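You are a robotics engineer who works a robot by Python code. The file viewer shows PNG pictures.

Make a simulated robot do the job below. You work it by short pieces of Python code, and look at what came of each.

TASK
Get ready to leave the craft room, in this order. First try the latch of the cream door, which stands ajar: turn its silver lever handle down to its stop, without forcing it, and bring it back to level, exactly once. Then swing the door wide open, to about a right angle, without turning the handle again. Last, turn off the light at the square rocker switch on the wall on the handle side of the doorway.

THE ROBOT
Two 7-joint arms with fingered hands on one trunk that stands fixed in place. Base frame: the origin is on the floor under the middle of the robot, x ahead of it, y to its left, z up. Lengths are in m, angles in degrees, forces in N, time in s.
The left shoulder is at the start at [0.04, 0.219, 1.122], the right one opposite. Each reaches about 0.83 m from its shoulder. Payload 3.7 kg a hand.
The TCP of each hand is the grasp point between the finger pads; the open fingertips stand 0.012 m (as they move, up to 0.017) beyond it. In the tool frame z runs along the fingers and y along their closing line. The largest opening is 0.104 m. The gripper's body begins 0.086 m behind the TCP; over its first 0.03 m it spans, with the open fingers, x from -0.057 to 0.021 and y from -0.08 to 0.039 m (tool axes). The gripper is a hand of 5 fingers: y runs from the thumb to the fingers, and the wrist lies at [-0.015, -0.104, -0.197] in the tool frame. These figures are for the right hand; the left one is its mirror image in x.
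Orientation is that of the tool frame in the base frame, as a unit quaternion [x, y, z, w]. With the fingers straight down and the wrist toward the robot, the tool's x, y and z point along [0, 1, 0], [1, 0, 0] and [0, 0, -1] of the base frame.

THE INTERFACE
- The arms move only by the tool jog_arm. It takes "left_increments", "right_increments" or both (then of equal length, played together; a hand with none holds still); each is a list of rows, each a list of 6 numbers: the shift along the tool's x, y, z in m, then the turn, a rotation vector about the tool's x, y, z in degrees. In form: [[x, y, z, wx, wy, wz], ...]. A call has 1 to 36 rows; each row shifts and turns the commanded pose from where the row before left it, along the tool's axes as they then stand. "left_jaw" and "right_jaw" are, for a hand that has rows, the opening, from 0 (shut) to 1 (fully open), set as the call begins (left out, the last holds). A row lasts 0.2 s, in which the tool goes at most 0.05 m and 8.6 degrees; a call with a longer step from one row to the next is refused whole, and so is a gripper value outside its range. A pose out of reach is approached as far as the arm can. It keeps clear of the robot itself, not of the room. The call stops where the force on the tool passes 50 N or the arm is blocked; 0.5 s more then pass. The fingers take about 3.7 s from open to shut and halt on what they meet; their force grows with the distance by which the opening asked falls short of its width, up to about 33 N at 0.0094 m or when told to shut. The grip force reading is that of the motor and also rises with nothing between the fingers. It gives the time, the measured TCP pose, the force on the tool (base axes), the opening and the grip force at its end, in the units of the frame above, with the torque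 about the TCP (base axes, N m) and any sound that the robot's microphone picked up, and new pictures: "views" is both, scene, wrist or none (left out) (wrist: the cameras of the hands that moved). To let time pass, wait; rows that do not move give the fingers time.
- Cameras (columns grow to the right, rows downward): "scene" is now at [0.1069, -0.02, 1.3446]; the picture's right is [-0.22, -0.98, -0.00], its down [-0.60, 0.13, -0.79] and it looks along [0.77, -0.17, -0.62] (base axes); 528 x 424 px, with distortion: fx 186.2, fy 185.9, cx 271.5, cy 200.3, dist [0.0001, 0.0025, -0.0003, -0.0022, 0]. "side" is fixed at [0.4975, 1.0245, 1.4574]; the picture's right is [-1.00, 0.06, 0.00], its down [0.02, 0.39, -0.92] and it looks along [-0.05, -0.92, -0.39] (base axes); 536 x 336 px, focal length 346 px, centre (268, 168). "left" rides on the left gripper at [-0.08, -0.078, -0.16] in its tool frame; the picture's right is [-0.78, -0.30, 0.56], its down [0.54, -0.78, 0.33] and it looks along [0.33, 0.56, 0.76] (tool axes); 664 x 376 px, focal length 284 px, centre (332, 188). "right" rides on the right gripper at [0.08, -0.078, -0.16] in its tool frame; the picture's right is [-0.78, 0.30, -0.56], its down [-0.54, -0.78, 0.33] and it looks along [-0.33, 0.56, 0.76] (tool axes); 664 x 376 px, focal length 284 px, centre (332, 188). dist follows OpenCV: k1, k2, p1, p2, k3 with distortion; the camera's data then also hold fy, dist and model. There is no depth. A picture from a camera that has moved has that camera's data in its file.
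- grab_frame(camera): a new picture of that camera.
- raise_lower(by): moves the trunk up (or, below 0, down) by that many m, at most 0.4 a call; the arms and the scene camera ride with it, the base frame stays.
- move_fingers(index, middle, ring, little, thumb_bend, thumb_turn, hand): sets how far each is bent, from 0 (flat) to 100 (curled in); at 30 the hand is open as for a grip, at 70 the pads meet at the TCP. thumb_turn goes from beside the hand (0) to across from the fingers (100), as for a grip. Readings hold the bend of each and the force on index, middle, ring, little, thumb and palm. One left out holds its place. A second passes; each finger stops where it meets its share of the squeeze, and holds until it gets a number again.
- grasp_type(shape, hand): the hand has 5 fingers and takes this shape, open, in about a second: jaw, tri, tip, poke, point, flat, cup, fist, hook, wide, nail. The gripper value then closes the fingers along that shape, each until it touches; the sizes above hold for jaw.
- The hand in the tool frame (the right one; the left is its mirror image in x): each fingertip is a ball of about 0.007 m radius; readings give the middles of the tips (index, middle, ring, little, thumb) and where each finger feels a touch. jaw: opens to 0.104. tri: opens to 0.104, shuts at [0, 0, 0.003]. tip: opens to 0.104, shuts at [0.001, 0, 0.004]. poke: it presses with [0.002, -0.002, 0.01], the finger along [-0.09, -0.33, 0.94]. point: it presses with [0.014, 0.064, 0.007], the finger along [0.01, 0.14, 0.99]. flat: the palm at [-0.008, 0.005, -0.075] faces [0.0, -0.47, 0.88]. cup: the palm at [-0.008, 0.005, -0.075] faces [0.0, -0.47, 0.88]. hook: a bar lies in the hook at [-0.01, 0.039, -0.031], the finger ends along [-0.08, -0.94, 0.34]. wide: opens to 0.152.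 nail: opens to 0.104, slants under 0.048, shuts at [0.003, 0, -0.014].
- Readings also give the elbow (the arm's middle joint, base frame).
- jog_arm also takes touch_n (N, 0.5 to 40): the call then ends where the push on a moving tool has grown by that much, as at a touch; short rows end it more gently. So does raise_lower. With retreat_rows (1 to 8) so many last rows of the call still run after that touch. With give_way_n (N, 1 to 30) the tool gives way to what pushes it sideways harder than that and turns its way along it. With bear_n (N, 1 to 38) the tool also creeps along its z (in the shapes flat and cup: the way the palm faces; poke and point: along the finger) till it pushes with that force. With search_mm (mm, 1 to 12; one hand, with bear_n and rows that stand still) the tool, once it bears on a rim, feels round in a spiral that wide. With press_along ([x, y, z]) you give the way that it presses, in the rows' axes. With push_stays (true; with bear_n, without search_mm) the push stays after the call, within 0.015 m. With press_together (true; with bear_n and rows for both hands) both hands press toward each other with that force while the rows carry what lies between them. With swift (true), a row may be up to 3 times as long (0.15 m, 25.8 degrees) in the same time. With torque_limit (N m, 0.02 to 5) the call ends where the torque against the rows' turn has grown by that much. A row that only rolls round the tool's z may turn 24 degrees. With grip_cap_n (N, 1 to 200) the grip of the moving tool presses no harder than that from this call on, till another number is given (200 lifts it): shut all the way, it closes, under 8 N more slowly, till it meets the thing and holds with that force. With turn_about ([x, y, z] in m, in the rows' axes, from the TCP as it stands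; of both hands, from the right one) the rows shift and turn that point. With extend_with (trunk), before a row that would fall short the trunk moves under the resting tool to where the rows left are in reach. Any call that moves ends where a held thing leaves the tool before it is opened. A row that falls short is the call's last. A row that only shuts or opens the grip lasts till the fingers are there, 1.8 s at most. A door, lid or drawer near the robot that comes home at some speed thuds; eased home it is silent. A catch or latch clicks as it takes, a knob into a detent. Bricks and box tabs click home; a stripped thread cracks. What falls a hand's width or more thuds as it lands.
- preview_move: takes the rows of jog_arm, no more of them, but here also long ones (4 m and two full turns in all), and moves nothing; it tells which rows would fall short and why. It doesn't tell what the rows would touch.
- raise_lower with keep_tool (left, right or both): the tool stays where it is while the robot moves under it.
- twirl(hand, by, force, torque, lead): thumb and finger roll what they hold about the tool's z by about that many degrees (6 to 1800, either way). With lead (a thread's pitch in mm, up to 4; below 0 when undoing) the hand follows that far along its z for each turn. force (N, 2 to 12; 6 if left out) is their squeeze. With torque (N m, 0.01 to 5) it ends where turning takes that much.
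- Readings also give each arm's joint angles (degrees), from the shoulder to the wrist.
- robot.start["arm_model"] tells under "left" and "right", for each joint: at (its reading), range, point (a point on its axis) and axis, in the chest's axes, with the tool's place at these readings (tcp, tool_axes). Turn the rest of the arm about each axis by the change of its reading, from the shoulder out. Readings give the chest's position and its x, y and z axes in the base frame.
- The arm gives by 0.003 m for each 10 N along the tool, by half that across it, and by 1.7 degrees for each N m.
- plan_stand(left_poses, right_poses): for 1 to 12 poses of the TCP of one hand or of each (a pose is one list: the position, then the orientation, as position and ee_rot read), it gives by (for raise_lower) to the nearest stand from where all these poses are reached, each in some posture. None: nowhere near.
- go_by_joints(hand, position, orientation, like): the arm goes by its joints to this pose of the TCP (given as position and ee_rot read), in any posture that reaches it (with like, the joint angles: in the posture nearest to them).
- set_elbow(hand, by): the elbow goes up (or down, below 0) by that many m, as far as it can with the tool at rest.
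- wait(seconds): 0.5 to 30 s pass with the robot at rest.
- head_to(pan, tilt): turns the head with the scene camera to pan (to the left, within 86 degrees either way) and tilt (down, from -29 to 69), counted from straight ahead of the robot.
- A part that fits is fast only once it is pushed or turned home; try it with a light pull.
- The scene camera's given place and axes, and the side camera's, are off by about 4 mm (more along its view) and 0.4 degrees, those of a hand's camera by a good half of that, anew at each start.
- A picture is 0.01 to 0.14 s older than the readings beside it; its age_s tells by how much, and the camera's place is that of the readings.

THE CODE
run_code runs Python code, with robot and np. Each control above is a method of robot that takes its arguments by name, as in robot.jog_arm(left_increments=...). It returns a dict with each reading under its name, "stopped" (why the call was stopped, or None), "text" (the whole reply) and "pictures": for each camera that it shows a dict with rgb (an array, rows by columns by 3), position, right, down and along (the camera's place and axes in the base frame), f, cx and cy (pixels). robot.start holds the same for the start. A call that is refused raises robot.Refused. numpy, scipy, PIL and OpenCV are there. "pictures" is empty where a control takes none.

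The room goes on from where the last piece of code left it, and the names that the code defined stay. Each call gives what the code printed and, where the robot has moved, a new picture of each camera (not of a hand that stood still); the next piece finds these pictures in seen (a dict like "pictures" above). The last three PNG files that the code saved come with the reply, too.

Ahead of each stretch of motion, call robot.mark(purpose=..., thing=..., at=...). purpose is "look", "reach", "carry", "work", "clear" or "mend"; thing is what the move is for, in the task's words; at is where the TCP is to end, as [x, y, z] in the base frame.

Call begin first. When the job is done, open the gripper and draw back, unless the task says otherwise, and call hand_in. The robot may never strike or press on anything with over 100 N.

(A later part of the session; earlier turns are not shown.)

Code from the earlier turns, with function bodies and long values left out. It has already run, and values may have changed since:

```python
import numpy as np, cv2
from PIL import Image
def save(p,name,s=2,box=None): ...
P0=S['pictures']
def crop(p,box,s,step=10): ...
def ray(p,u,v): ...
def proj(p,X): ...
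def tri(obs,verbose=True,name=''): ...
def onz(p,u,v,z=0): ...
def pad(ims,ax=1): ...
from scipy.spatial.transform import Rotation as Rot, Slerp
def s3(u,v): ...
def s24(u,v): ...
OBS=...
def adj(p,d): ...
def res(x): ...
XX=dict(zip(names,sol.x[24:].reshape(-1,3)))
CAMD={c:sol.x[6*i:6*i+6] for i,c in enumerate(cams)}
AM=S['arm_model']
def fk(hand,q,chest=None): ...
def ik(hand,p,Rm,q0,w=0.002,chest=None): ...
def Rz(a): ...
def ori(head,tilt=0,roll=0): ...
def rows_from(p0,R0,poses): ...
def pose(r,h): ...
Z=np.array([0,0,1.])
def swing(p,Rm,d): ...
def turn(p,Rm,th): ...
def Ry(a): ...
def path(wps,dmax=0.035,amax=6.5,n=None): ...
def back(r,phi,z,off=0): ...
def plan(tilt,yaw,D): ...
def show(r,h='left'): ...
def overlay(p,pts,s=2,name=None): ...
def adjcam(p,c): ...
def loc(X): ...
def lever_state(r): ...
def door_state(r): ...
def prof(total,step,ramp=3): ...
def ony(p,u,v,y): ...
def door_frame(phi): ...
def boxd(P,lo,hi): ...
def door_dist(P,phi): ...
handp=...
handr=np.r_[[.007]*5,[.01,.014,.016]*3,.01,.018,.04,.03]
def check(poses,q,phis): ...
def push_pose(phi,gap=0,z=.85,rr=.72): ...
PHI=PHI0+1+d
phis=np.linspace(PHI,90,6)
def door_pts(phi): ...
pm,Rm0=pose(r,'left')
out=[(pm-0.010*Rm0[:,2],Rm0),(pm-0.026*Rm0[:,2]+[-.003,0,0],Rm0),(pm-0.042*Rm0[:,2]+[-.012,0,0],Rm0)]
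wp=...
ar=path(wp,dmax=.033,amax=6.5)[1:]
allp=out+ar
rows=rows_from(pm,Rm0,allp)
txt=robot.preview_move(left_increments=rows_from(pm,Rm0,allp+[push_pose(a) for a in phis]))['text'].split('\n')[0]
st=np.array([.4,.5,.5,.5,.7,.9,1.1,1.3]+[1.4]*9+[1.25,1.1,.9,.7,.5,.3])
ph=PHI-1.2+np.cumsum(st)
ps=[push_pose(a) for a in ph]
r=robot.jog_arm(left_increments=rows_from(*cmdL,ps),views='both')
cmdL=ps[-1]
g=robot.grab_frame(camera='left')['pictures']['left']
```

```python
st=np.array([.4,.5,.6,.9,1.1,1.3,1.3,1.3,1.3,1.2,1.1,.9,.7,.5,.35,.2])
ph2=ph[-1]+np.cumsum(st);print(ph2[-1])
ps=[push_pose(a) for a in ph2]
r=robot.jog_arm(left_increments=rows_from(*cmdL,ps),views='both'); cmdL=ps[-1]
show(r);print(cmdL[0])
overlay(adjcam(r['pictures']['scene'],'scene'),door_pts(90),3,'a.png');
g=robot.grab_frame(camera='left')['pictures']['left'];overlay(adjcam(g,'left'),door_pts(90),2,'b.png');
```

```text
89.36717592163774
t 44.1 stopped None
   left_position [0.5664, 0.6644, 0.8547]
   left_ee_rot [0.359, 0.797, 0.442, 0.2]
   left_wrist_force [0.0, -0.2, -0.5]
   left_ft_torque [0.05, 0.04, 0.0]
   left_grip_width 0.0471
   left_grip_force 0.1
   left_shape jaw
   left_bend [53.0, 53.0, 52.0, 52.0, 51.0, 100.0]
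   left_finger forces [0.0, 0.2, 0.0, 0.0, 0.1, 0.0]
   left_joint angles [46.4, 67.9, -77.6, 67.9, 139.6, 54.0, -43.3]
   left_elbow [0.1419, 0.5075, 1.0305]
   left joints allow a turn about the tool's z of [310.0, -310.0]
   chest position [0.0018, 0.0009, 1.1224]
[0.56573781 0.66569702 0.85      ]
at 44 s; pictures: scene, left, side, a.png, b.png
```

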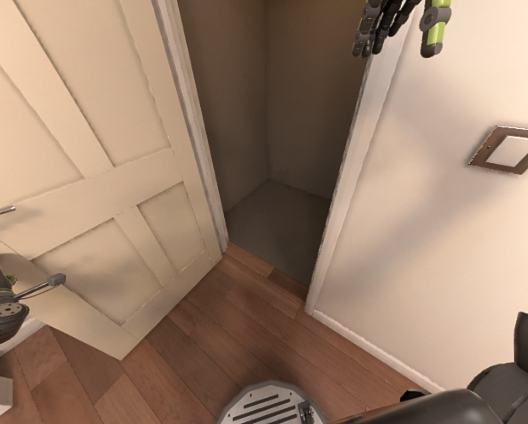

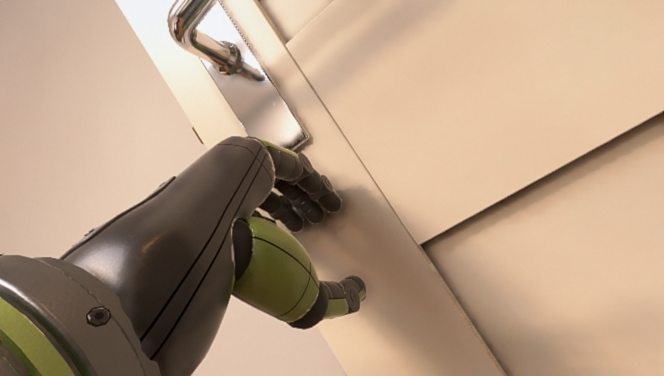

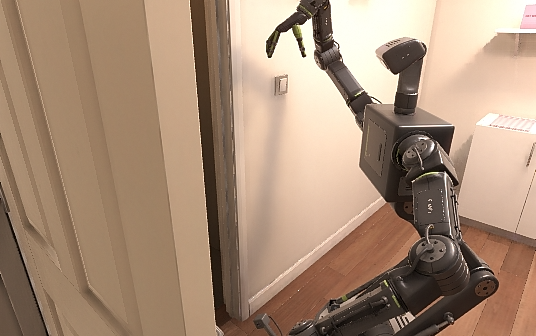

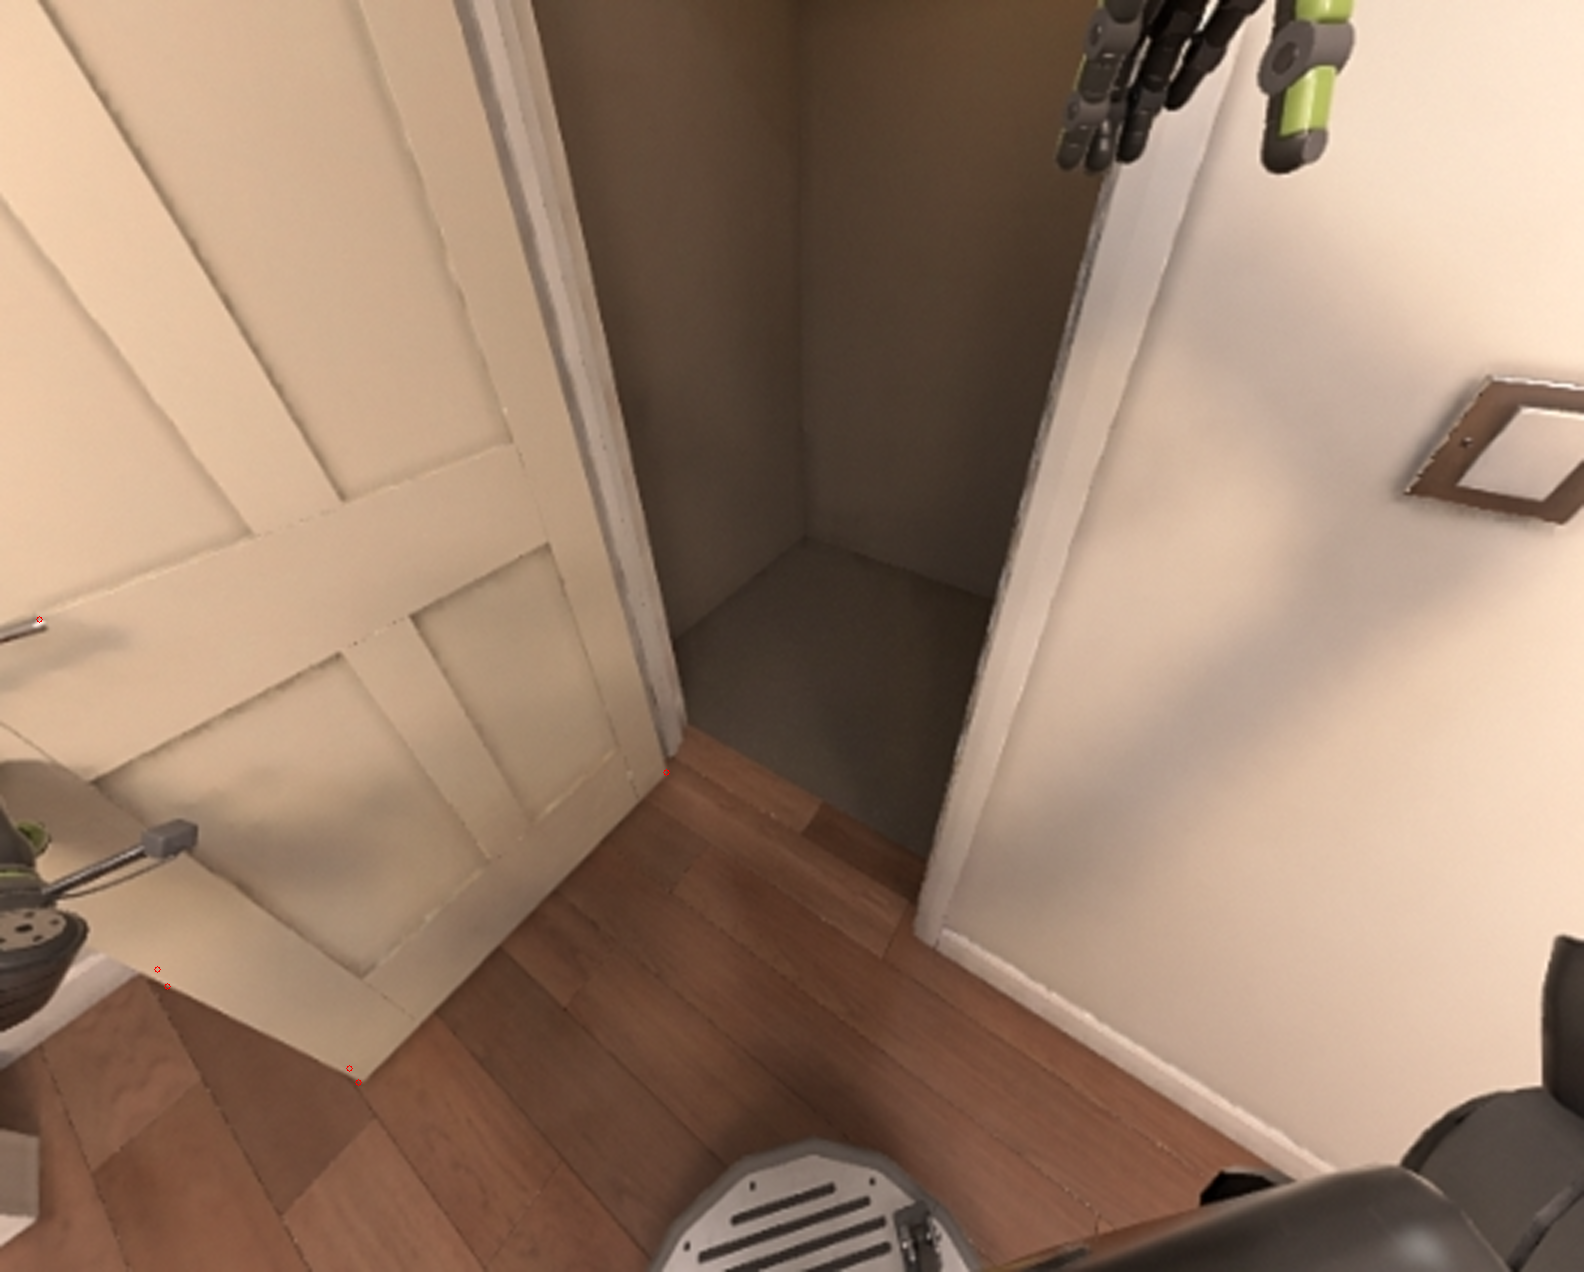

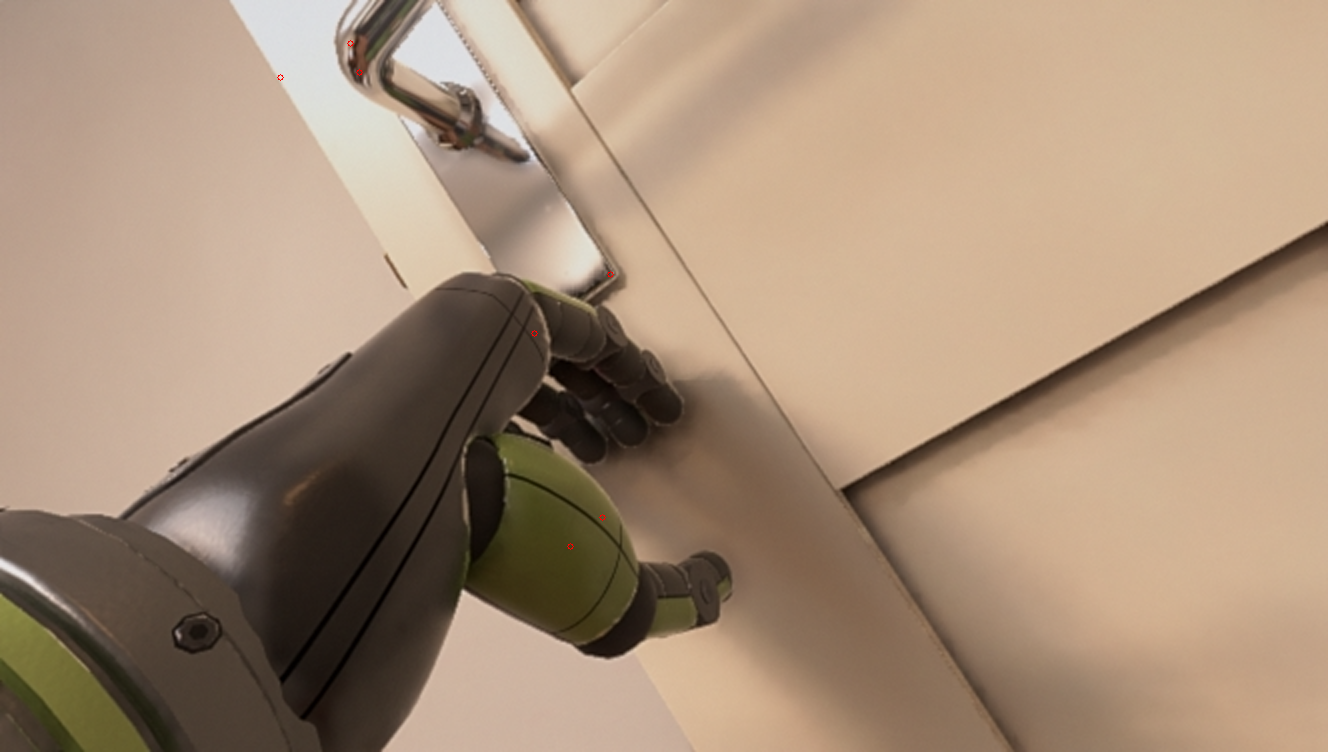

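```python
u9,n9=door_frame(90)
tgt=(cmdL[0]-0.15*n9-0.01*Z,cmdL[1])
robot.mark(purpose='clear',thing='cream door',at=[float(v) for v in tgt[0]])
ps=[(cmdL[0]+(tgt[0]-cmdL[0])*s,cmdL[1]) for s in(.1,.27,.47,.67,.84,.95,1)]
r=robot.jog_arm(left_increments=rows_from(*cmdL,ps),views='scene'); cmdL=tgt
show(r)
uw,nw=door_frame(0)
for k in('sTL','sBL','sBR','rBL','rBR','rTL'): dd=XX[k]-XX['sBL'];print(k,round(dd@uw,4),round(dd@nw,4),round(dd[2],4))
SW=XX['sBL']-0.0415*uw+0.011*nw+0.058*Z; print(SW)
tipo=np.array([.002,-.002,.01])
pR,RR=pose(r,'right')
for head,tilt,roll in((-45,0,0),(-45,-10,0),(-55,0,0),(-55,-10,0),(-55,10,0),(-55,0,-20),(-55,0,20)):
    Rs=ori(head,tilt,roll); pc=SW-Rs@tipo; pre=pc+0.06*nw
    pa=path([(pR,RR),(pre,Rs)]); q=np.array(r['right_joint angles']); m=9
    for a in pa:
        q,e1,e2,pts=ik('right',*a,q); m=min(m,(pts[3]-SW)@nw)
    print(head,tilt,roll,len(pa),q.round(),round(e1,3),pts[3].round(2),round(m,2),robot.preview_move(right_increments=rows_from(pR,RR,pa+[(pc,Rs)]))['text'].split('\n')[0][:220])
```

```text
t 46.4 stopped None
   left_position [0.4622, 0.5614, 0.8438]
   left_ee_rot [0.359, 0.797, 0.442, 0.2]
   left_wrist_force [-0.6, -0.7, 1.0]
   left_ft_torque [-0.01, 0.01, -0.02]
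   left_grip_width 0.0471
   left_grip_force 0.1
   left_shape jaw
   left_bend [53.0, 53.0, 52.0, 52.0, 51.0, 100.0]
   left_finger forces [0.1, 0.0, 0.1, 0.0, 0.0, 0.0]
   left_joint angles [34.4, 78.3, -79.8, 102.8, 141.2, 81.1, -48.2]
   left_elbow [0.0857, 0.5255, 1.0554]
   left joints allow a turn about the tool's z of [100.0, -310.0]
   chest position [-0.0002, 0.0009, 1.1205]
sTL -0.0001 0.0 0.0814
sBL 0.0 0.0 0.0
sBR -0.084 -0.0029 0.0001
rBL -0.0182 0.0065 0.0153
rBR -0.0637 0.0049 0.0146
rTL -0.0187 0.012 0.0695
[ 0.33891896 -0.55379957  1.20819679]
-45 0 0 19 [ 165.  147. -113.  144. -164.   33. -157.] 0.033 [-0.02 -0.41  0.87] 0.2 right hand would fall short: row 11, 12, 13, 14, 15, 16, 17, 18, 19, 20 (row 11: joint 4 at its end (1 is at the shoulder); short by 0.011 m and 3.0 degrees; another posture of the arm reaches the last pose; with extend_
-45 -10 0 20 [ 165.  147. -113.  144. -164.   29. -159.] 0.036 [-0.02 -0.41  0.87] 0.2 right hand would fall short: row 11, 12, 13, 14, 15, 16, 17, 18, 19, 20, 21 (row 11: joint 4 at its end (1 is at the shoulder); short by 0.016 m and 5.0 degrees; another posture of the arm reaches the last pose; with ext
-55 0 0 19 [ 170.  147. -114.  144. -164.   38. -166.] 0.044 [ 0.   -0.41  0.87] 0.2 right hand would fall short: row 11, 12, 13, 14, 15, 16, 17, 18, 19, 20 (row 11: joint 4 at its end (1 is at the shoulder); short by 0.013 m and 4.0 degrees; another posture of the arm reaches the last pose; with extend_
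-55 -10 0 21 [ 170.  147. -114.  144. -164.   33. -168.] 0.046 [ 0.   -0.41  0.87] 0.2 right hand would fall short: row 11, 12, 13, 14, 15, 16, 17, 18, 19, 20, 21, 22 (row 11: joint 4 at its end (1 is at the shoulder); short by 0.007 m and 2.0 degrees; another posture of the arm reaches the last pose; with
-55 10 0 18 [  -3.  147.  -24.  144. -164.  115.  -33.] 0.047 [ 0.07 -0.4   1.38] 0.2 right hand would fall short: row 11, 12, 13, 14, 15, 16, 17, 18, 19 (row 11: joint 4 at its end (1 is at the shoulder); short by 0.008 m and 2.0 degrees; another posture of the arm reaches the last pose; with extend_with
-55 0 -20 18 [ 157.  147. -111.  144. -164.   27. -172.] 0.031 [-0.05 -0.41  0.88] 0.2 right hand would fall short: row 11, 12, 13, 14, 15, 16, 17, 18, 19 (row 11: joint 4 at its end (1 is at the shoulder); short by 0.015 m and 4.0 degrees; another posture of the arm reaches the last pose; with extend_with
-55 0 20 21 [  -1.  147.  -28.  144. -164.  115.  -13.] 0.047 [ 0.06 -0.4   1.38] 0.2 right hand would fall short: row 12, 13, 14, 15, 16, 17, 18, 19, 20, 21, 22 (row 12: joint 4, 6 at its end (1 is at the shoulder); short by 0.017 m and 6.0 degrees; another posture of the arm reaches the last pose; with
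at 46 s; pictures: scene, left, side
```

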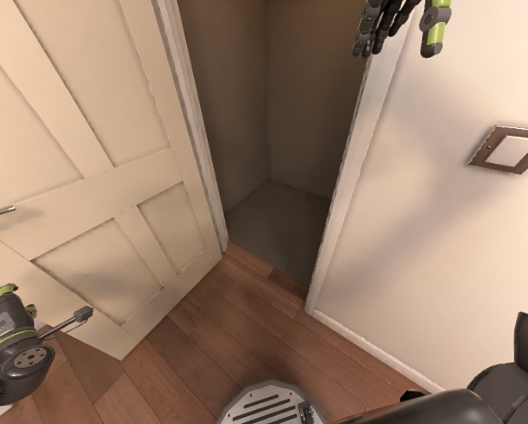

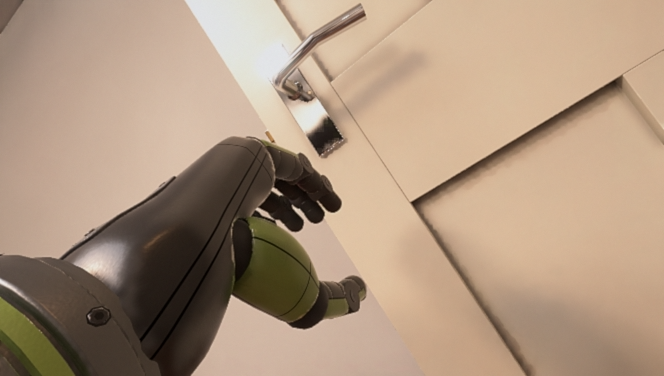

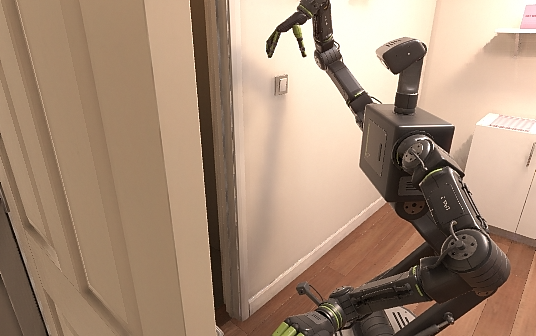

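```python
fdir=np.array([-.09,-.33,.94]);fdir/=np.linalg.norm(fdir); sh=np.array([.04,-.219,1.122]); wr=np.array([-.015,-.104,-.197])
cands=[]
for head in range(-75,-10,10):
  for tilt in range(-30,31,10):
    for roll in range(-180,180,30):
        Rs=ori(head,tilt,roll); a1=np.degrees(np.arccos(-Rs[:,2]@nw)); a2=np.degrees(np.arccos(-(Rs@fdir)@nw))
        if a1>27 or a2>25: continue
        pc=SW-Rs@tipo; pre=pc+0.04*nw; dw=np.linalg.norm(pre+Rs@wr-sh)
        rot=np.degrees(Rot.from_matrix(RR.T@Rs).magnitude())
        if dw>0.255 and rot<140: cands.append((rot,head,tilt,roll,a1,a2,dw))
cands.sort();print(len(cands))
for c in cands[:40]:
    Rs=ori(*c[1:4]); pc=SW-Rs@tipo; pre=pc+0.04*nw
    pa=path([(pR,RR),(pre,Rs)]); q=np.array(r['right_joint angles']); m=9;em=0
    for a in pa[1::2]+[pa[-1]]:
        q,e1,e2,pts=ik('right',*a,q); m=min(m,(pts[3]-SW)@nw);em=max(em,e1)
    print(np.round(c,2).tolist(),q.round(),round(em,3),pts[3].round(2),round(m,2),robot.preview_move(right_increments=rows_from(pR,RR,pa+[(pc,Rs)]))['text'].split('\n')[0].split(';')[0].split('(row')[-1][:60])
```

```text
58
[80.24, -25.0, 10.0, -30.0, 22.54, 24.07, 0.28] [ 105.  140.  -83.  133. -128.   -2. -170.] 0.0 [-0.18 -0.44  1.06] 0.19 every row is in reach
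[81.77, -45.0, 20.0, -90.0, 20.0, 23.72, 0.31] [ 170.   83. -124.  144. -128.  103. -172.] 0.097 [ 0.06 -0.53  1.17] 0.19  8: joint 7 at its end (1 is at the shoulder)
[83.32, -35.0, 10.0, -60.0, 14.32, 17.29, 0.28] [  81.  144.  -68.  133. -142.   -6. -171.] 0.003 [-0.2  -0.42  1.17] 0.19  10: joint 7 at its end (1 is at the shoulder)
[86.26, -25.0, 10.0, -60.0, 22.54, 14.42, 0.32] [  81.  142.  -70.  125. -162.  -22. -151.] 0.011 [-0.19 -0.43  1.16] 0.19  10: joint 7 at its end (1 is at the shoulder)
[86.93, -35.0, 20.0, -90.0, 22.4, 16.65, 0.34] [ 170.   85. -122.  144. -125.  100. -172.] 0.11 [ 0.06 -0.53  1.17] 0.19  8: joint 7 at its end (1 is at the shoulder)
[90.03, -45.0, 10.0, -90.0, 10.0, 19.48, 0.28] [ 170.   80. -134.  144. -141.  101. -172.] 0.098 [ 0.07 -0.53  1.18] 0.19  9: joint 7 at its end (1 is at the shoulder)
[90.22, -25.0, 0.0, -30.0, 20.3, 15.07, 0.28] [ 120.  141.  -95.  132. -140.   -7. -172.] 0.0 [-0.16 -0.43  1.  ] 0.19 every row is in reach
[92.72, -55.0, 20.0, -120.0, 22.14, 24.25, 0.32] [ 170.   60. -147.  144. -124.  105. -172.] 0.115 [ 0.09 -0.49  1.28] 0.19  8: joint 6, 7 at its end (1 is at the shoulder)
[92.81, -35.0, 0.0, -60.0, 10.3, 10.36, 0.28] [  99.  141.  -80.  134. -156.   -5. -172.] 0.0 [-0.19 -0.43  1.09] 0.2  11: joint 7 at its end (1 is at the shoulder)
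[94.53, -35.0, 10.0, -90.0, 14.32, 9.97, 0.31] [ 170.   83. -132.  144. -140.   97. -172.] 0.112 [ 0.06 -0.53  1.17] 0.19  9: joint 7 at its end (1 is at the shoulder)
[95.32, -25.0, 0.0, -60.0, 20.3, 5.08, 0.31] [  91.  141.  -79.  126. -153.  -23. -171.] 0.004 [-0.19 -0.44  1.12] 0.19  10: joint 7 at its end (1 is at the shoulder)
[98.55, -45.0, 0.0, -90.0, 0.3, 19.71, 0.26] [ 170.   79. -147.  144. -158.   99. -172.] 0.101 [ 0.07 -0.53  1.19] 0.2  10: joint 7 at its end (1 is at the shoulder)
[99.06, -45.0, 20.0, -120.0, 20.0, 14.68, 0.34] [ 170.   59. -147.  144. -125.  101. -172.] 0.128 [ 0.09 -0.49  1.29] 0.19  8: joint 6, 7 at its end (1 is at the shoulder)
[99.62, -55.0, 10.0, -120.0, 13.9, 24.05, 0.29] [ 170.   58. -147.  144. -126.  106. -172.] 0.108 [ 0.09 -0.48  1.29] 0.2  8: joint 6, 7 at its end (1 is at the shoulder)
[99.65, -25.0, 10.0, -90.0, 22.54, 4.39, 0.35] [ 170.   86. -130.  144. -139.   91. -172.] 0.127 [ 0.06 -0.53  1.16] 0.19  9: joint 7 at its end (1 is at the shoulder)
[100.2, -35.0, -10.0, -30.0, 14.32, 5.69, 0.26] [ 145.  147. -110.  136. -163.    0. -172.] 0.015 [-0.1  -0.41  0.91] 0.2  12: joint 4 at its end (1 is at the shoulder)
[100.2, -25.0, -10.0, -30.0, 22.54, 7.51, 0.3] [ 133.  143. -105.  130. -151.  -14. -172.] 0.002 [-0.13 -0.42  0.95] 0.19  13: joint 4 at its end (1 is at the shoulder)
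[102.34, -25.0, -10.0, 0.0, 22.54, 17.65, 0.27] [ 154.  147. -112.  134. -164.    5. -143.] 0.016 [-0.07 -0.41  0.89] 0.19  11: joint 4 at its end (1 is at the shoulder)
[102.39, -35.0, -10.0, -60.0, 14.32, 10.09, 0.28] [ 109.  141.  -87.  133. -164.   -8. -172.] 0.006 [-0.18 -0.44  1.05] 0.2  11: joint 7 at its end (1 is at the shoulder)
[102.44, -35.0, 0.0, -90.0, 10.3, 10.4, 0.29] [ 170.   83. -147.  144. -162.   92. -172.] 0.119 [ 0.07 -0.53  1.17] 0.19  9: joint 7 at its end (1 is at the shoulder)
[104.51, -25.0, -10.0, -60.0, 22.54, 4.54, 0.32] [ 109.  139.  -90.  126. -164.  -24. -172.] 0.001 [-0.17 -0.44  1.05] 0.19  11: joint 7 at its end (1 is at the shoulder)
[105.27, -45.0, 10.0, -120.0, 10.0, 14.34, 0.3] [ 170.   58. -147.  144. -127.  103. -172.] 0.121 [ 0.09 -0.48  1.29] 0.19  8: joint 6, 7 at its end (1 is at the shoulder)
[105.82, -35.0, 20.0, -120.0, 22.4, 6.49, 0.36] [ 170.   58. -147.  144. -125.   98. -172.] 0.142 [ 0.09 -0.48  1.29] 0.18  8: joint 6, 7 at its end (1 is at the shoulder)
[106.92, -25.0, 0.0, -90.0, 20.3, 5.25, 0.33] [ 170.   88. -145.  144. -164.   85. -172.] 0.135 [ 0.06 -0.54  1.14] 0.19  9: joint 7 at its end (1 is at the shoulder)
[110.19, -35.0, -20.0, -30.0, 22.4, 6.66, 0.29] [ 146.  147. -112.  131. -164.  -13. -172.] 0.02 [-0.1  -0.41  0.9 ] 0.2  11: joint 4 at its end (1 is at the shoulder)
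[110.61, -35.0, -10.0, -90.0, 14.32, 17.42, 0.28] [ 170.   81. -147.  144. -164.   93. -172.] 0.119 [ 0.07 -0.53  1.18] 0.2  10: joint 7 at its end (1 is at the shoulder)
[110.79, -45.0, -20.0, -30.0, 20.0, 14.84, 0.26] [ 145.  147. -108.  136. -164.   -1. -172.] 0.029 [-0.1  -0.41  0.91] 0.2  12: joint 4 at its end (1 is at the shoulder)
[110.81, -45.0, -20.0, -60.0, 20.0, 23.86, 0.26] [ 109.  141.  -83.  138. -164.    3. -172.] 0.024 [-0.18 -0.43  1.05] 0.2  13: joint 4, 7 at its end (1 is at the shoulder)
[111.35, -35.0, 10.0, -120.0, 14.32, 5.7, 0.33] [ 170.   57. -147.  144. -128.  100. -172.] 0.136 [ 0.09 -0.48  1.3 ] 0.18  8: joint 6, 7 at its end (1 is at the shoulder)
[111.87, -45.0, 0.0, -120.0, 0.3, 19.79, 0.27] [ 170.   56. -147.  144. -129.  105. -172.] 0.117 [ 0.09 -0.48  1.3 ] 0.2  9: joint 6, 7 at its end (1 is at the shoulder)
[112.02, -35.0, -20.0, -60.0, 22.4, 16.82, 0.29] [ 112.  141.  -88.  131. -164.  -14. -172.] 0.019 [-0.18 -0.43  1.03] 0.2  13: joint 4, 7 at its end (1 is at the shoulder)
[112.9, -55.0, 20.0, -150.0, 22.14, 14.71, 0.35] [ 167.   45. -147.  144. -107.  104. -172.] 0.139 [ 0.11 -0.43  1.35] 0.2  8: joint 6, 7 at its end (1 is at the shoulder)
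[113.76, -35.0, -20.0, 0.0, 22.4, 5.18, 0.28] [ 157.  147. -119.  125. -146.  -15. -172.] 0.032 [-0.05 -0.41  0.88] 0.2  11: joint 4 at its end (1 is at the shoulder)
[114.48, -25.0, -10.0, -90.0, 22.54, 14.59, 0.32] [ 170.   85. -145.  144. -164.   86. -172.] 0.136 [ 0.06 -0.53  1.16] 0.19  10: joint 7 at its end (1 is at the shoulder)
[116.08, -45.0, -20.0, 0.0, 20.0, 4.91, 0.26] [ 165.  147. -117.  134. -164.    8. -164.] 0.042 [-0.02 -0.41  0.87] 0.2  11: joint 4 at its end (1 is at the shoulder)
[117.28, -35.0, 0.0, -120.0, 10.3, 14.62, 0.3] [ 170.   56. -147.  144. -131.  101. -172.] 0.131 [ 0.09 -0.48  1.3 ] 0.19  9: joint 6, 7 at its end (1 is at the shoulder)
[117.77, -55.0, 10.0, -150.0, 13.9, 17.42, 0.31] [ 163.   43. -147.  144. -110.  108. -172.] 0.133 [ 0.13 -0.43  1.35] 0.21  8: joint 6, 7 at its end (1 is at the shoulder)
[117.8, -25.0, 10.0, -120.0, 22.54, 7.68, 0.36] [ 170.   57. -147.  144. -130.   96. -172.] 0.151 [ 0.09 -0.48  1.3 ] 0.18  9: joint 6, 7 at its end (1 is at the shoulder)
[118.92, -55.0, -20.0, 0.0, 22.14, 14.88, 0.26] [ 169.  147. -117.  138. -164.   18. -172.] 0.054 [ 0.   -0.41  0.87] 0.2  11: joint 4 at its end (1 is at the shoulder)
[120.28, -45.0, 20.0, -150.0, 20.0, 4.73, 0.36] [ 166.   42. -147.  144. -108.  101. -172.] 0.15 [ 0.11 -0.42  1.35] 0.19  8: joint 6, 7 at its end (1 is at the shoulder)
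at 46 s; pictures: scene, side
```

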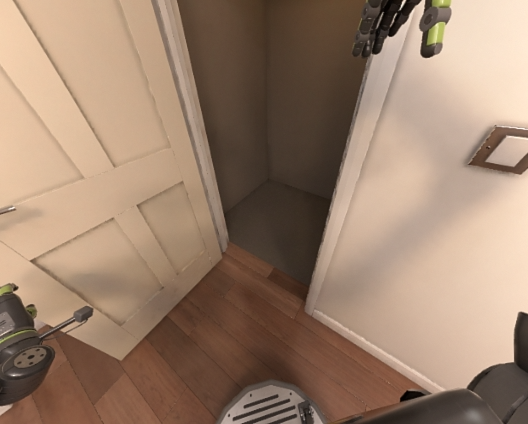

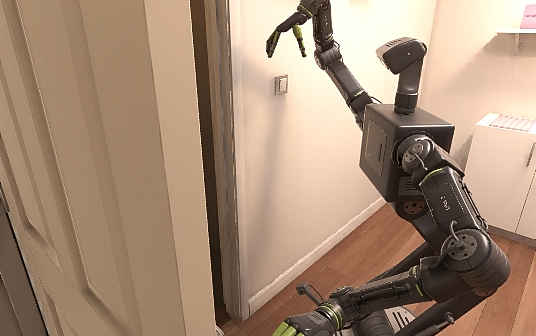

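```python
rgR=np.array(AM['right']['range'])
def tryo(head,tilt,roll,bulge=np.zeros(3),gap=.04,verbose=False):
    Rs=ori(head,tilt,roll); pc=SW-Rs@tipo; pre=pc+gap*nw
    a1=np.degrees(np.arccos(-Rs[:,2]@nw)); a2=np.degrees(np.arccos(-(Rs@fdir)@nw))
    mid=((pR+pre)/2+bulge,Slerp([0,1],Rot.from_matrix([RR,Rs]))(.5).as_matrix())
    pa=path([(pR,RR),mid,(pre,Rs)],dmax=.028,amax=6); q=np.array(r['right_joint angles']); m=9;em=0;dw=9;q4=0;dq=0
    for a in pa:
        qn,e1,e2,pts=ik('right',*a,q); dq=max(dq,abs(qn-q).max());q=qn; m=min(m,(a[0]-SW)@nw);em=max(em,e1);q4=max(q4,q[3])
        if verbose: print(a[0].round(3),round((a[0]-SW)@nw,3),q.round(),pts[3].round(2))
    print((head,tilt,roll),np.round(bulge,2),round(a1),round(a2),len(pa),q.round(),'err',round(em,3),'q4',round(q4),'dq',round(dq),pts[3].round(2),round(m,3),robot.preview_move(right_increments=rows_from(pR,RR,pa+[(pc-.008*nw,Rs)]))['text'].split('\n')[0].split(';')[0].split('(row')[-1][:40])
    return pa,pc,Rs
for o in[(-25,0,-30),(-25,5,-30),(-25,5,-40),(-27,5,-35),(-65,0,30),(-65,0,60),(-68,10,45),(-68,-10,20),(-65,-15,0)]:
    for b in(np.zeros(3),np.array([.04,0,0])): tryo(*o,b)
```

```text
(-25, 0, -30) [0. 0. 0.] 20 15 19 [ 120.  141.  -95.  132. -140.   -7. -172.] err 0.0 q4 142 dq 19 [-0.16 -0.43  1.  ] 0.049 every row is in reach
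(-25, 0, -30) [0.04 0.   0.  ] 20 15 19 [ 120.  141.  -95.  132. -140.   -7. -172.] err 0.0 q4 141 dq 16 [-0.16 -0.43  1.  ] 0.049 every row is in reach
(-25, 5, -30) [0. 0. 0.] 21 20 18 [ 113.  141.  -89.  133. -134.   -4. -171.] err 0.0 q4 141 dq 21 [-0.17 -0.44  1.03] 0.049 every row is in reach
(-25, 5, -30) [0.04 0.   0.  ] 21 20 18 [ 113.  141.  -89.  133. -134.   -4. -171.] err 0.0 q4 139 dq 18 [-0.17 -0.44  1.03] 0.049 every row is in reach
(-25, 5, -40) [0. 0. 0.] 21 16 18 [ 100.  141.  -83.  130. -136.  -13. -172.] err 0.0 q4 139 dq 38 [-0.19 -0.44  1.08] 0.049 every row is in reach
(-25, 5, -40) [0.04 0.   0.  ] 21 16 18 [ 100.  141.  -83.  130. -137.  -13. -172.] err 0.0 q4 137 dq 24 [-0.19 -0.44  1.08] 0.049 every row is in reach
(-27, 5, -35) [0. 0. 0.] 19 18 18 [ 110.  140.  -87.  133. -137.   -4. -172.] err 0.0 q4 141 dq 26 [-0.18 -0.44  1.04] 0.049 every row is in reach
(-27, 5, -35) [0.04 0.   0.  ] 19 18 18 [ 110.  140.  -87.  133. -137.   -4. -171.] err 0.0 q4 139 dq 20 [-0.18 -0.44  1.04] 0.049 every row is in reach
(-65, 0, 30) [0. 0. 0.] 20 24 24 [   1.  147.  -23.  144. -153.  115.   -9.] err 0.041 q4 144 dq 169 [ 0.05 -0.4   1.38] 0.05  13: joint 4, 6 at its end (1 is at the 
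(-65, 0, 30) [0.04 0.   0.  ] 20 24 24 [   1.  147.  -23.  144. -153.  115.   -9.] err 0.034 q4 144 dq 170 [ 0.05 -0.4   1.38] 0.05  15: joint 4, 6 at its end (1 is at the 
(-65, 0, 60) [0. 0. 0.] 20 15 27 [  -4.  147.  -12.  138. -128.  115.   22.] err 0.049 q4 144 dq 167 [ 0.08 -0.4   1.38] 0.05  14: joint 1, 4, 6 at its end (1 is at t
(-65, 0, 60) [0.04 0.   0.  ] 20 15 27 [  -4.  147.  -12.  138. -128.  115.   22.] err 0.03 q4 144 dq 170 [ 0.08 -0.4   1.38] 0.05  16: joint 1, 4, 6 at its end (1 is at t
(-68, 10, 45) [0. 0. 0.] 25 29 25 [  -1.  147.  -11.  139. -129.  115.    0.] err 0.042 q4 144 dq 166 [ 0.06 -0.39  1.38] 0.05  12: joint 1, 6 at its end (1 is at the 
(-68, 10, 45) [0.04 0.   0.  ] 25 29 25 [  -1.  147.  -11.  139. -129.  115.    0.] err 0.027 q4 144 dq 169 [ 0.06 -0.39  1.38] 0.05  15: joint 1, 6 at its end (1 is at the 
(-68, -10, 20) [0. 0. 0.] 25 23 24 [   2.  147.  -29.  144. -164.  115.  -19.] err 0.054 q4 144 dq 169 [ 0.05 -0.4   1.38] 0.05  13: joint 4, 6 at its end (1 is at the 
(-68, -10, 20) [0.04 0.   0.  ] 25 23 24 [   2.  147.  -29.  144. -164.  115.  -19.] err 0.051 q4 144 dq 169 [ 0.05 -0.4   1.38] 0.05  14: joint 4 at its end (1 is at the sho
(-65, -15, 0) [0. 0. 0.] 25 25 23 [ 170.  147. -114.  144. -164.   33. -172.] err 0.066 q4 144 dq 82 [ 0.   -0.41  0.87] 0.05  12: joint 4 at its end (1 is at the sho
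(-65, -15, 0) [0.04 0.   0.  ] 25 25 23 [ 170.  147. -114.  144. -164.   33. -172.] err 0.065 q4 144 dq 82 [ 0.   -0.41  0.87] 0.05  13: joint 4 at its end (1 is at the sho
at 46 s; pictures: scene, side
```

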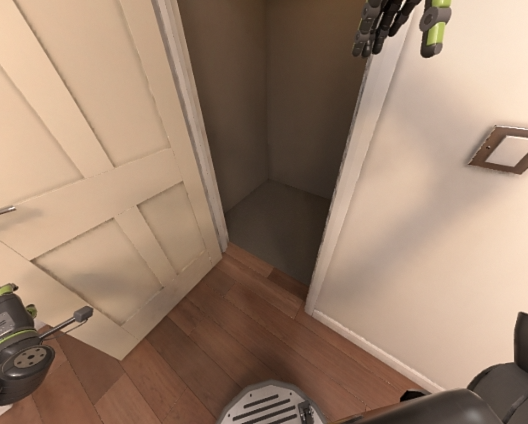

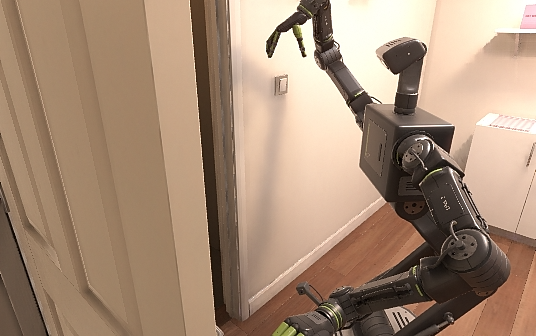

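```python
pa,pc,Rs=tryo(-25,5,-30,np.array([.04,0,0]))
box=np.array([[x,y,z] for x in(-.058,.023) for y in(-.055,.041) for z in(-.129,-.012)]+[list(tipo)])
cl=[round(float(((box@Rm.T+p-SW)@nw).min()),3) for p,Rm in pa];print(cl)
assert min(cl)>0.025
robot.mark(purpose='reach',thing='square rocker switch',at=[float(v) for v in pc])
r=robot.grasp_type(shape='poke',hand='right')
r=robot.jog_arm(right_increments=rows_from(*pose(r,'right'),pa),views='both'); cmdR=pa[-1]
show(r,'right');print(cmdR[0],Rot.from_matrix(Rs).as_quat(),r['right_fingertips'])
P8=r['pictures']
swm=[XX[k] for k in('sTL','sBL','sBR','rBL','rBR','rTL')]+[SW]
overlay(adjcam(P8['right'],'right'),swm,2.4,'a.png');
```

```text
(-25, 5, -30) [0.04 0.   0.  ] 21 20 18 [ 113.  141.  -89.  133. -134.   -4. -171.] err 0.0 q4 139 dq 18 [-0.17 -0.44  1.03] 0.049 every row is in reach
[0.143, 0.135, 0.122, 0.108, 0.096, 0.084, 0.074, 0.065, 0.058, 0.053, 0.049, 0.046, 0.045, 0.044, 0.044, 0.041, 0.037, 0.035]
t 52.9 stopped None
   right_position [0.3011, -0.5221, 1.2132]
   right_ee_rot [0.498, 0.543, 0.204, 0.645]
   right_wrist_force [-0.4, -0.1, -0.5]
   right_ft_torque [-0.01, -0.02, -0.04]
   right_grip_width 0.0
   right_grip_force 0.1
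   right_shape poke
   right_bend [71.0, 93.0, 95.0, 96.0, 100.0, 100.0]
   right_finger forces [0.0, 0.1, 0.0, 0.1, 0.0, 0.1]
   right_joint angles [112.9, 140.4, -88.8, 132.8, -131.5, -4.2, -173.5]
   right_elbow [-0.1751, -0.4351, 1.0334]
   right joints allow a turn about the tool's z of [30.0, -60.0]
   chest position [-0.0004, 0.0006, 1.1209]
[ 0.30166101 -0.52192159  1.21179   ] [0.49809735 0.54357787 0.20315389 0.64432183] [[0.0022, 0.0013, 0.0031], [-0.0094, -0.0039, -0.0474], [-0.0252, -0.007, -0.0553], [-0.0375, -0.0084, -0.0621], [0.0066, -0.0034, -0.0414]]
at 53 s; pictures: scene, right, side, a.png
```

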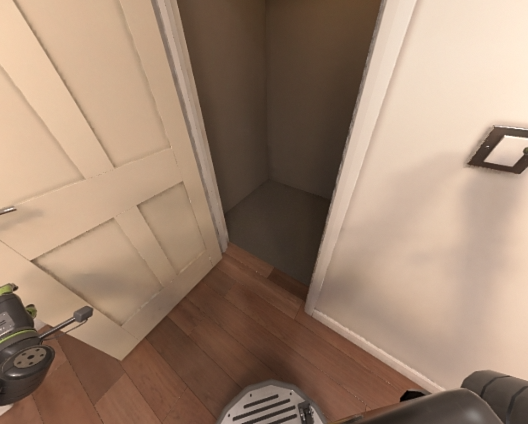

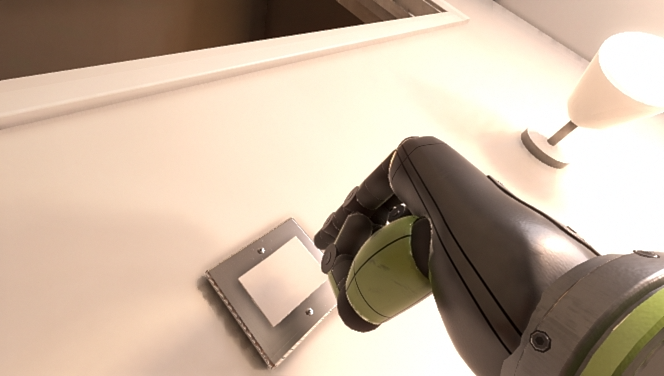

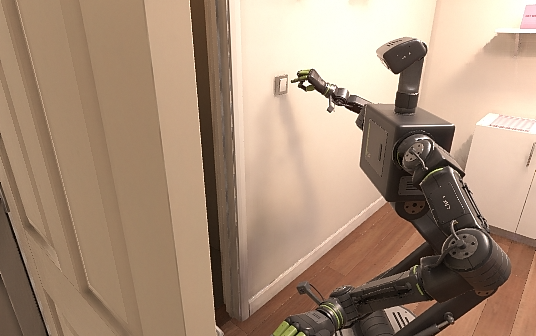

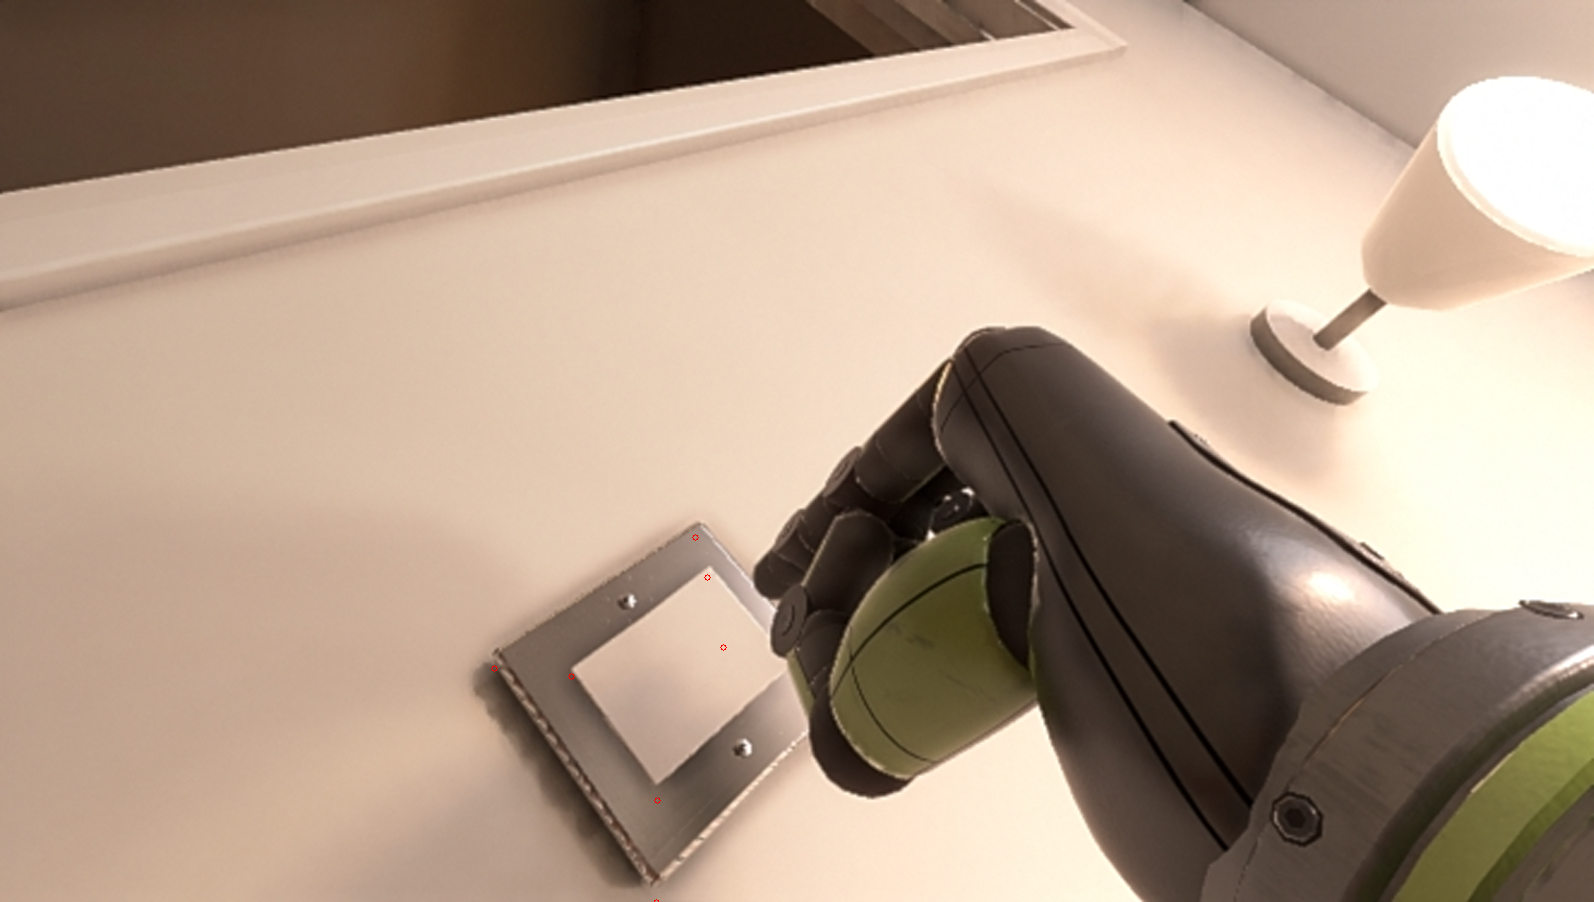

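```python
R8=adjcam(P8['right'],'right')
new=dict(sTL=(698,526),sBL=(499,652),sBR=(657,872),rBL=(572,669),rBR=(658,785),rTL=(709,566))
YY={}
for k,uv in new.items():
    YY[k]=tri([(R8,*s24(*uv))]*2+[(adj(P0[c],CAMD[c]),*w) for c,w in OBS[k].items()],name=k)
for k in YY: dd=YY[k]-SW;print(k,round(dd@uw,4),round(dd@nw,4),round(dd[2],4))
p,Rm=pose(r,'right');dd=p+Rm@np.array(r['right_fingertips'][0])-SW;print('tip centre',dd@uw,dd@nw,dd[2])
Image.fromarray(crop(P8['right'],(190,205,350,376),6)).save('a.png')
```

```text
sTL [ 0.375  -0.5287  1.2329] [[-0.9, 0.7], [-0.9, 0.7], [0.1, -0.3], [0.2, -0.5], [-1.1, -0.4]]
sBL [ 0.3756 -0.5288  1.1526] [[-0.9, 1.0], [-0.9, 1.0], [-0.5, -0.8], [0.3, -0.2], [-0.3, -0.1]]
sBR [ 0.3178 -0.5853  1.1533] [[-0.6, 1.4], [-0.6, 1.4], [-1.4, -0.7], [0.4, -0.2]]
rBL [ 0.3582 -0.5387  1.1665] [[-0.1, 0.4], [-0.1, 0.4], [-0.6, -0.3], [0.0, -0.1], [-0.2, 0.4]]
rBR [ 0.327  -0.5694  1.1664] [[-0.4, 0.7], [-0.4, 0.7], [-0.7, -0.4], [0.2, -0.1]]
rTL [ 0.354  -0.5338  1.2206] [[-0.7, 0.8], [-0.7, 0.8], [-0.5, -0.1], [0.2, -0.6], [-1.0, -0.4]]
sTL 0.0433 -0.0075 0.0247
sBL 0.0437 -0.0081 -0.0556
sBR -0.0372 -0.0075 -0.0549
rBL 0.0243 -0.0029 -0.0417
rBR -0.0195 -0.0027 -0.0418
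rTL 0.0247 0.0036 0.0124
tip centre -0.0011144954258051228 0.047122559463633286 0.004768294924647254
at 53 s; pictures: a.png
```

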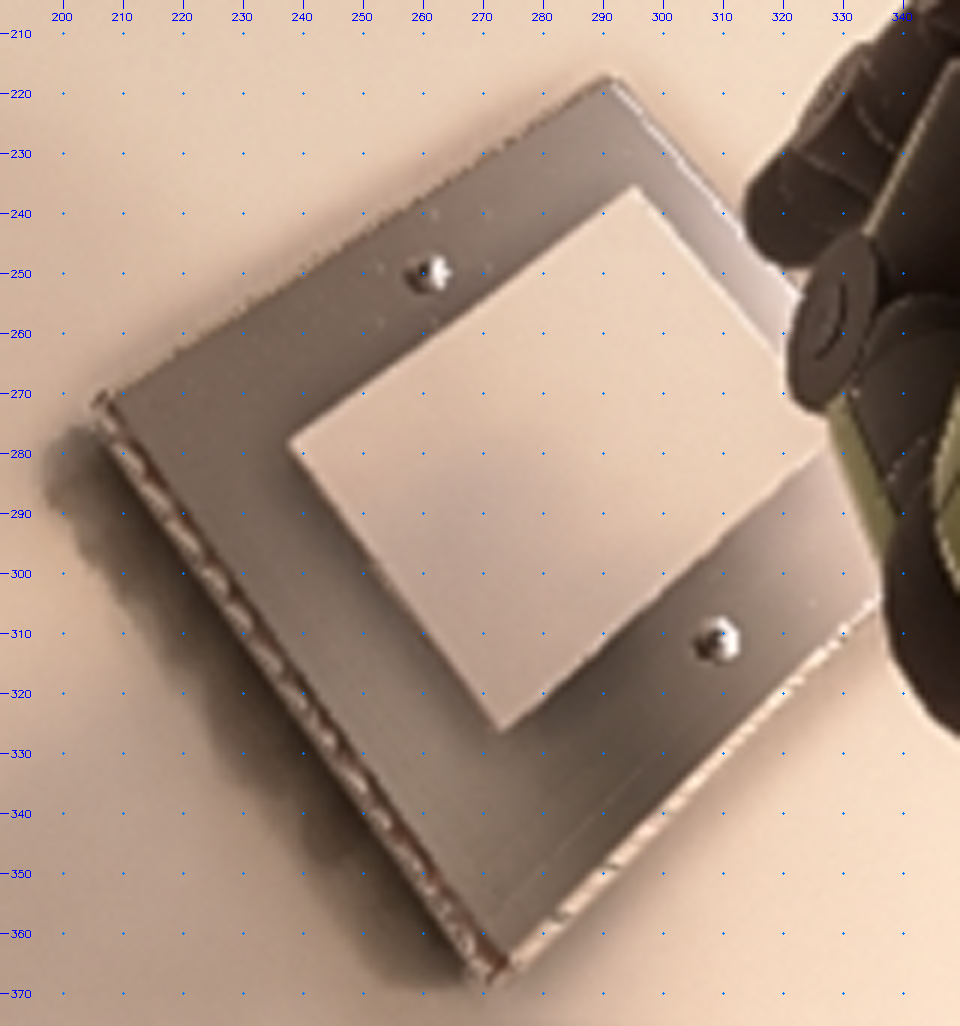

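```python
lat=0.0035*uw-0.0025*Z
ps=[(cmdR[0]+lat*min(1,x/.028)-x*nw,Rs) for x in(.005,.01,.015,.02,.025,.03,.034,.037,.039,.041,.0425,.044,.045)]
robot.mark(purpose='work',thing='square rocker switch',at=[float(v) for v in ps[-1][0]])
r=robot.jog_arm(right_increments=rows_from(*cmdR,ps),touch_n=7,views='both')
show(r,'right')
p,Rm=pose(r,'right');dd=p+Rm@np.array(r['right_fingertips'][0])-SW;print('tip centre',dd@uw,dd@nw,dd[2])
```

```text
t 55.7 stopped None
   right_position [0.3331, -0.5509, 1.2128]
   right_ee_rot [0.497, 0.543, 0.205, 0.646]
   right_wrist_force [-3.4, 4.7, 1.1]
   right_ft_torque [-0.04, 0.0, 0.02]
   right_grip_width 0.0
   right_grip_force 0.1
   right_shape poke
   right_bend [71.0, 93.0, 95.0, 96.0, 100.0, 100.0]
   right_finger forces [5.6, 0.0, 0.0, 0.1, 0.0, 0.0]
   right_touch [[-0.0025, 0.0026, 0.0097], None, None, None, None]
   right_joint angles [115.7, 133.1, -92.9, 125.1, -134.3, -5.0, -173.5]
   right_elbow [-0.1415, -0.462, 1.0333]
   right joints allow a turn about the tool's z of [40.0, -60.0]
   chest position [-0.0027, 0.0014, 1.1214]
   heard click, click, click, click, click, click
tip centre 0.00021370939741943723 0.0036774563066429198 0.0035936890936301147
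at 56 s; pictures: scene, right, side
```

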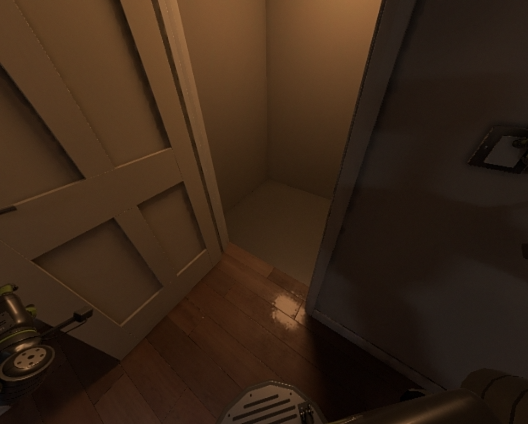

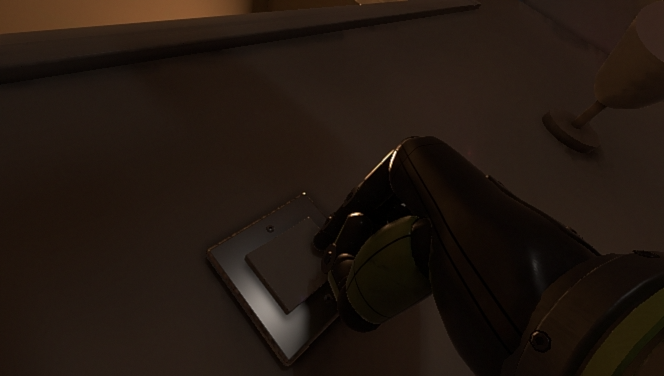

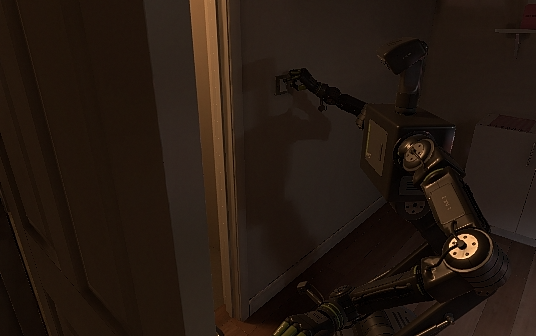

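```python
cmdR=ps[-1]
ps=[(cmdR[0]+a*nw+b*uw,Rs) for a,b in((.008,0),(.024,.001),(.045,.008),(.067,.02),(.085,.034),(.096,.045),(.10,.05))]
rows=rows_from(*cmdR,ps)
txt=robot.preview_move(right_increments=rows)['text'].split('\n')[0];print(txt)
if txt.startswith('every'):
    robot.mark(purpose='clear',thing='square rocker switch',at=[float(v) for v in ps[-1][0]])
    r=robot.jog_arm(right_increments=rows,left_increments=[[0]*6]*len(rows),left_jaw=1.0)
    show(r,'right')
    r=robot.grasp_type(shape='jaw',hand='right')
    show(r,'right');show(r,'left')
    F={c:robot.grab_frame(camera=c)['pictures'][c] for c in('scene','left','right')}
    def br(p): q=dict(p);q['rgb']=(255*(p['rgb']/255.)**.5).astype(np.uint8);return q
    overlay(br(adjcam(F['scene'],'scene')),door_pts(90),2,'a.png');overlay(br(adjcam(F['left'],'left')),door_pts(89.6),2,'b.png');save(br(F['right']),'c.png',2)
```

```text
right hand would fall short: row 6, 7 (row 6: joint 4 at its end (1 is at the shoulder); short by 0.014 m and 0.0 degrees; the last pose is in reach with the trunk moved by -0.1 m; with extend_with the robot looks for a place from which the rows are in reach)
at 56 s; pictures: scene, side
```

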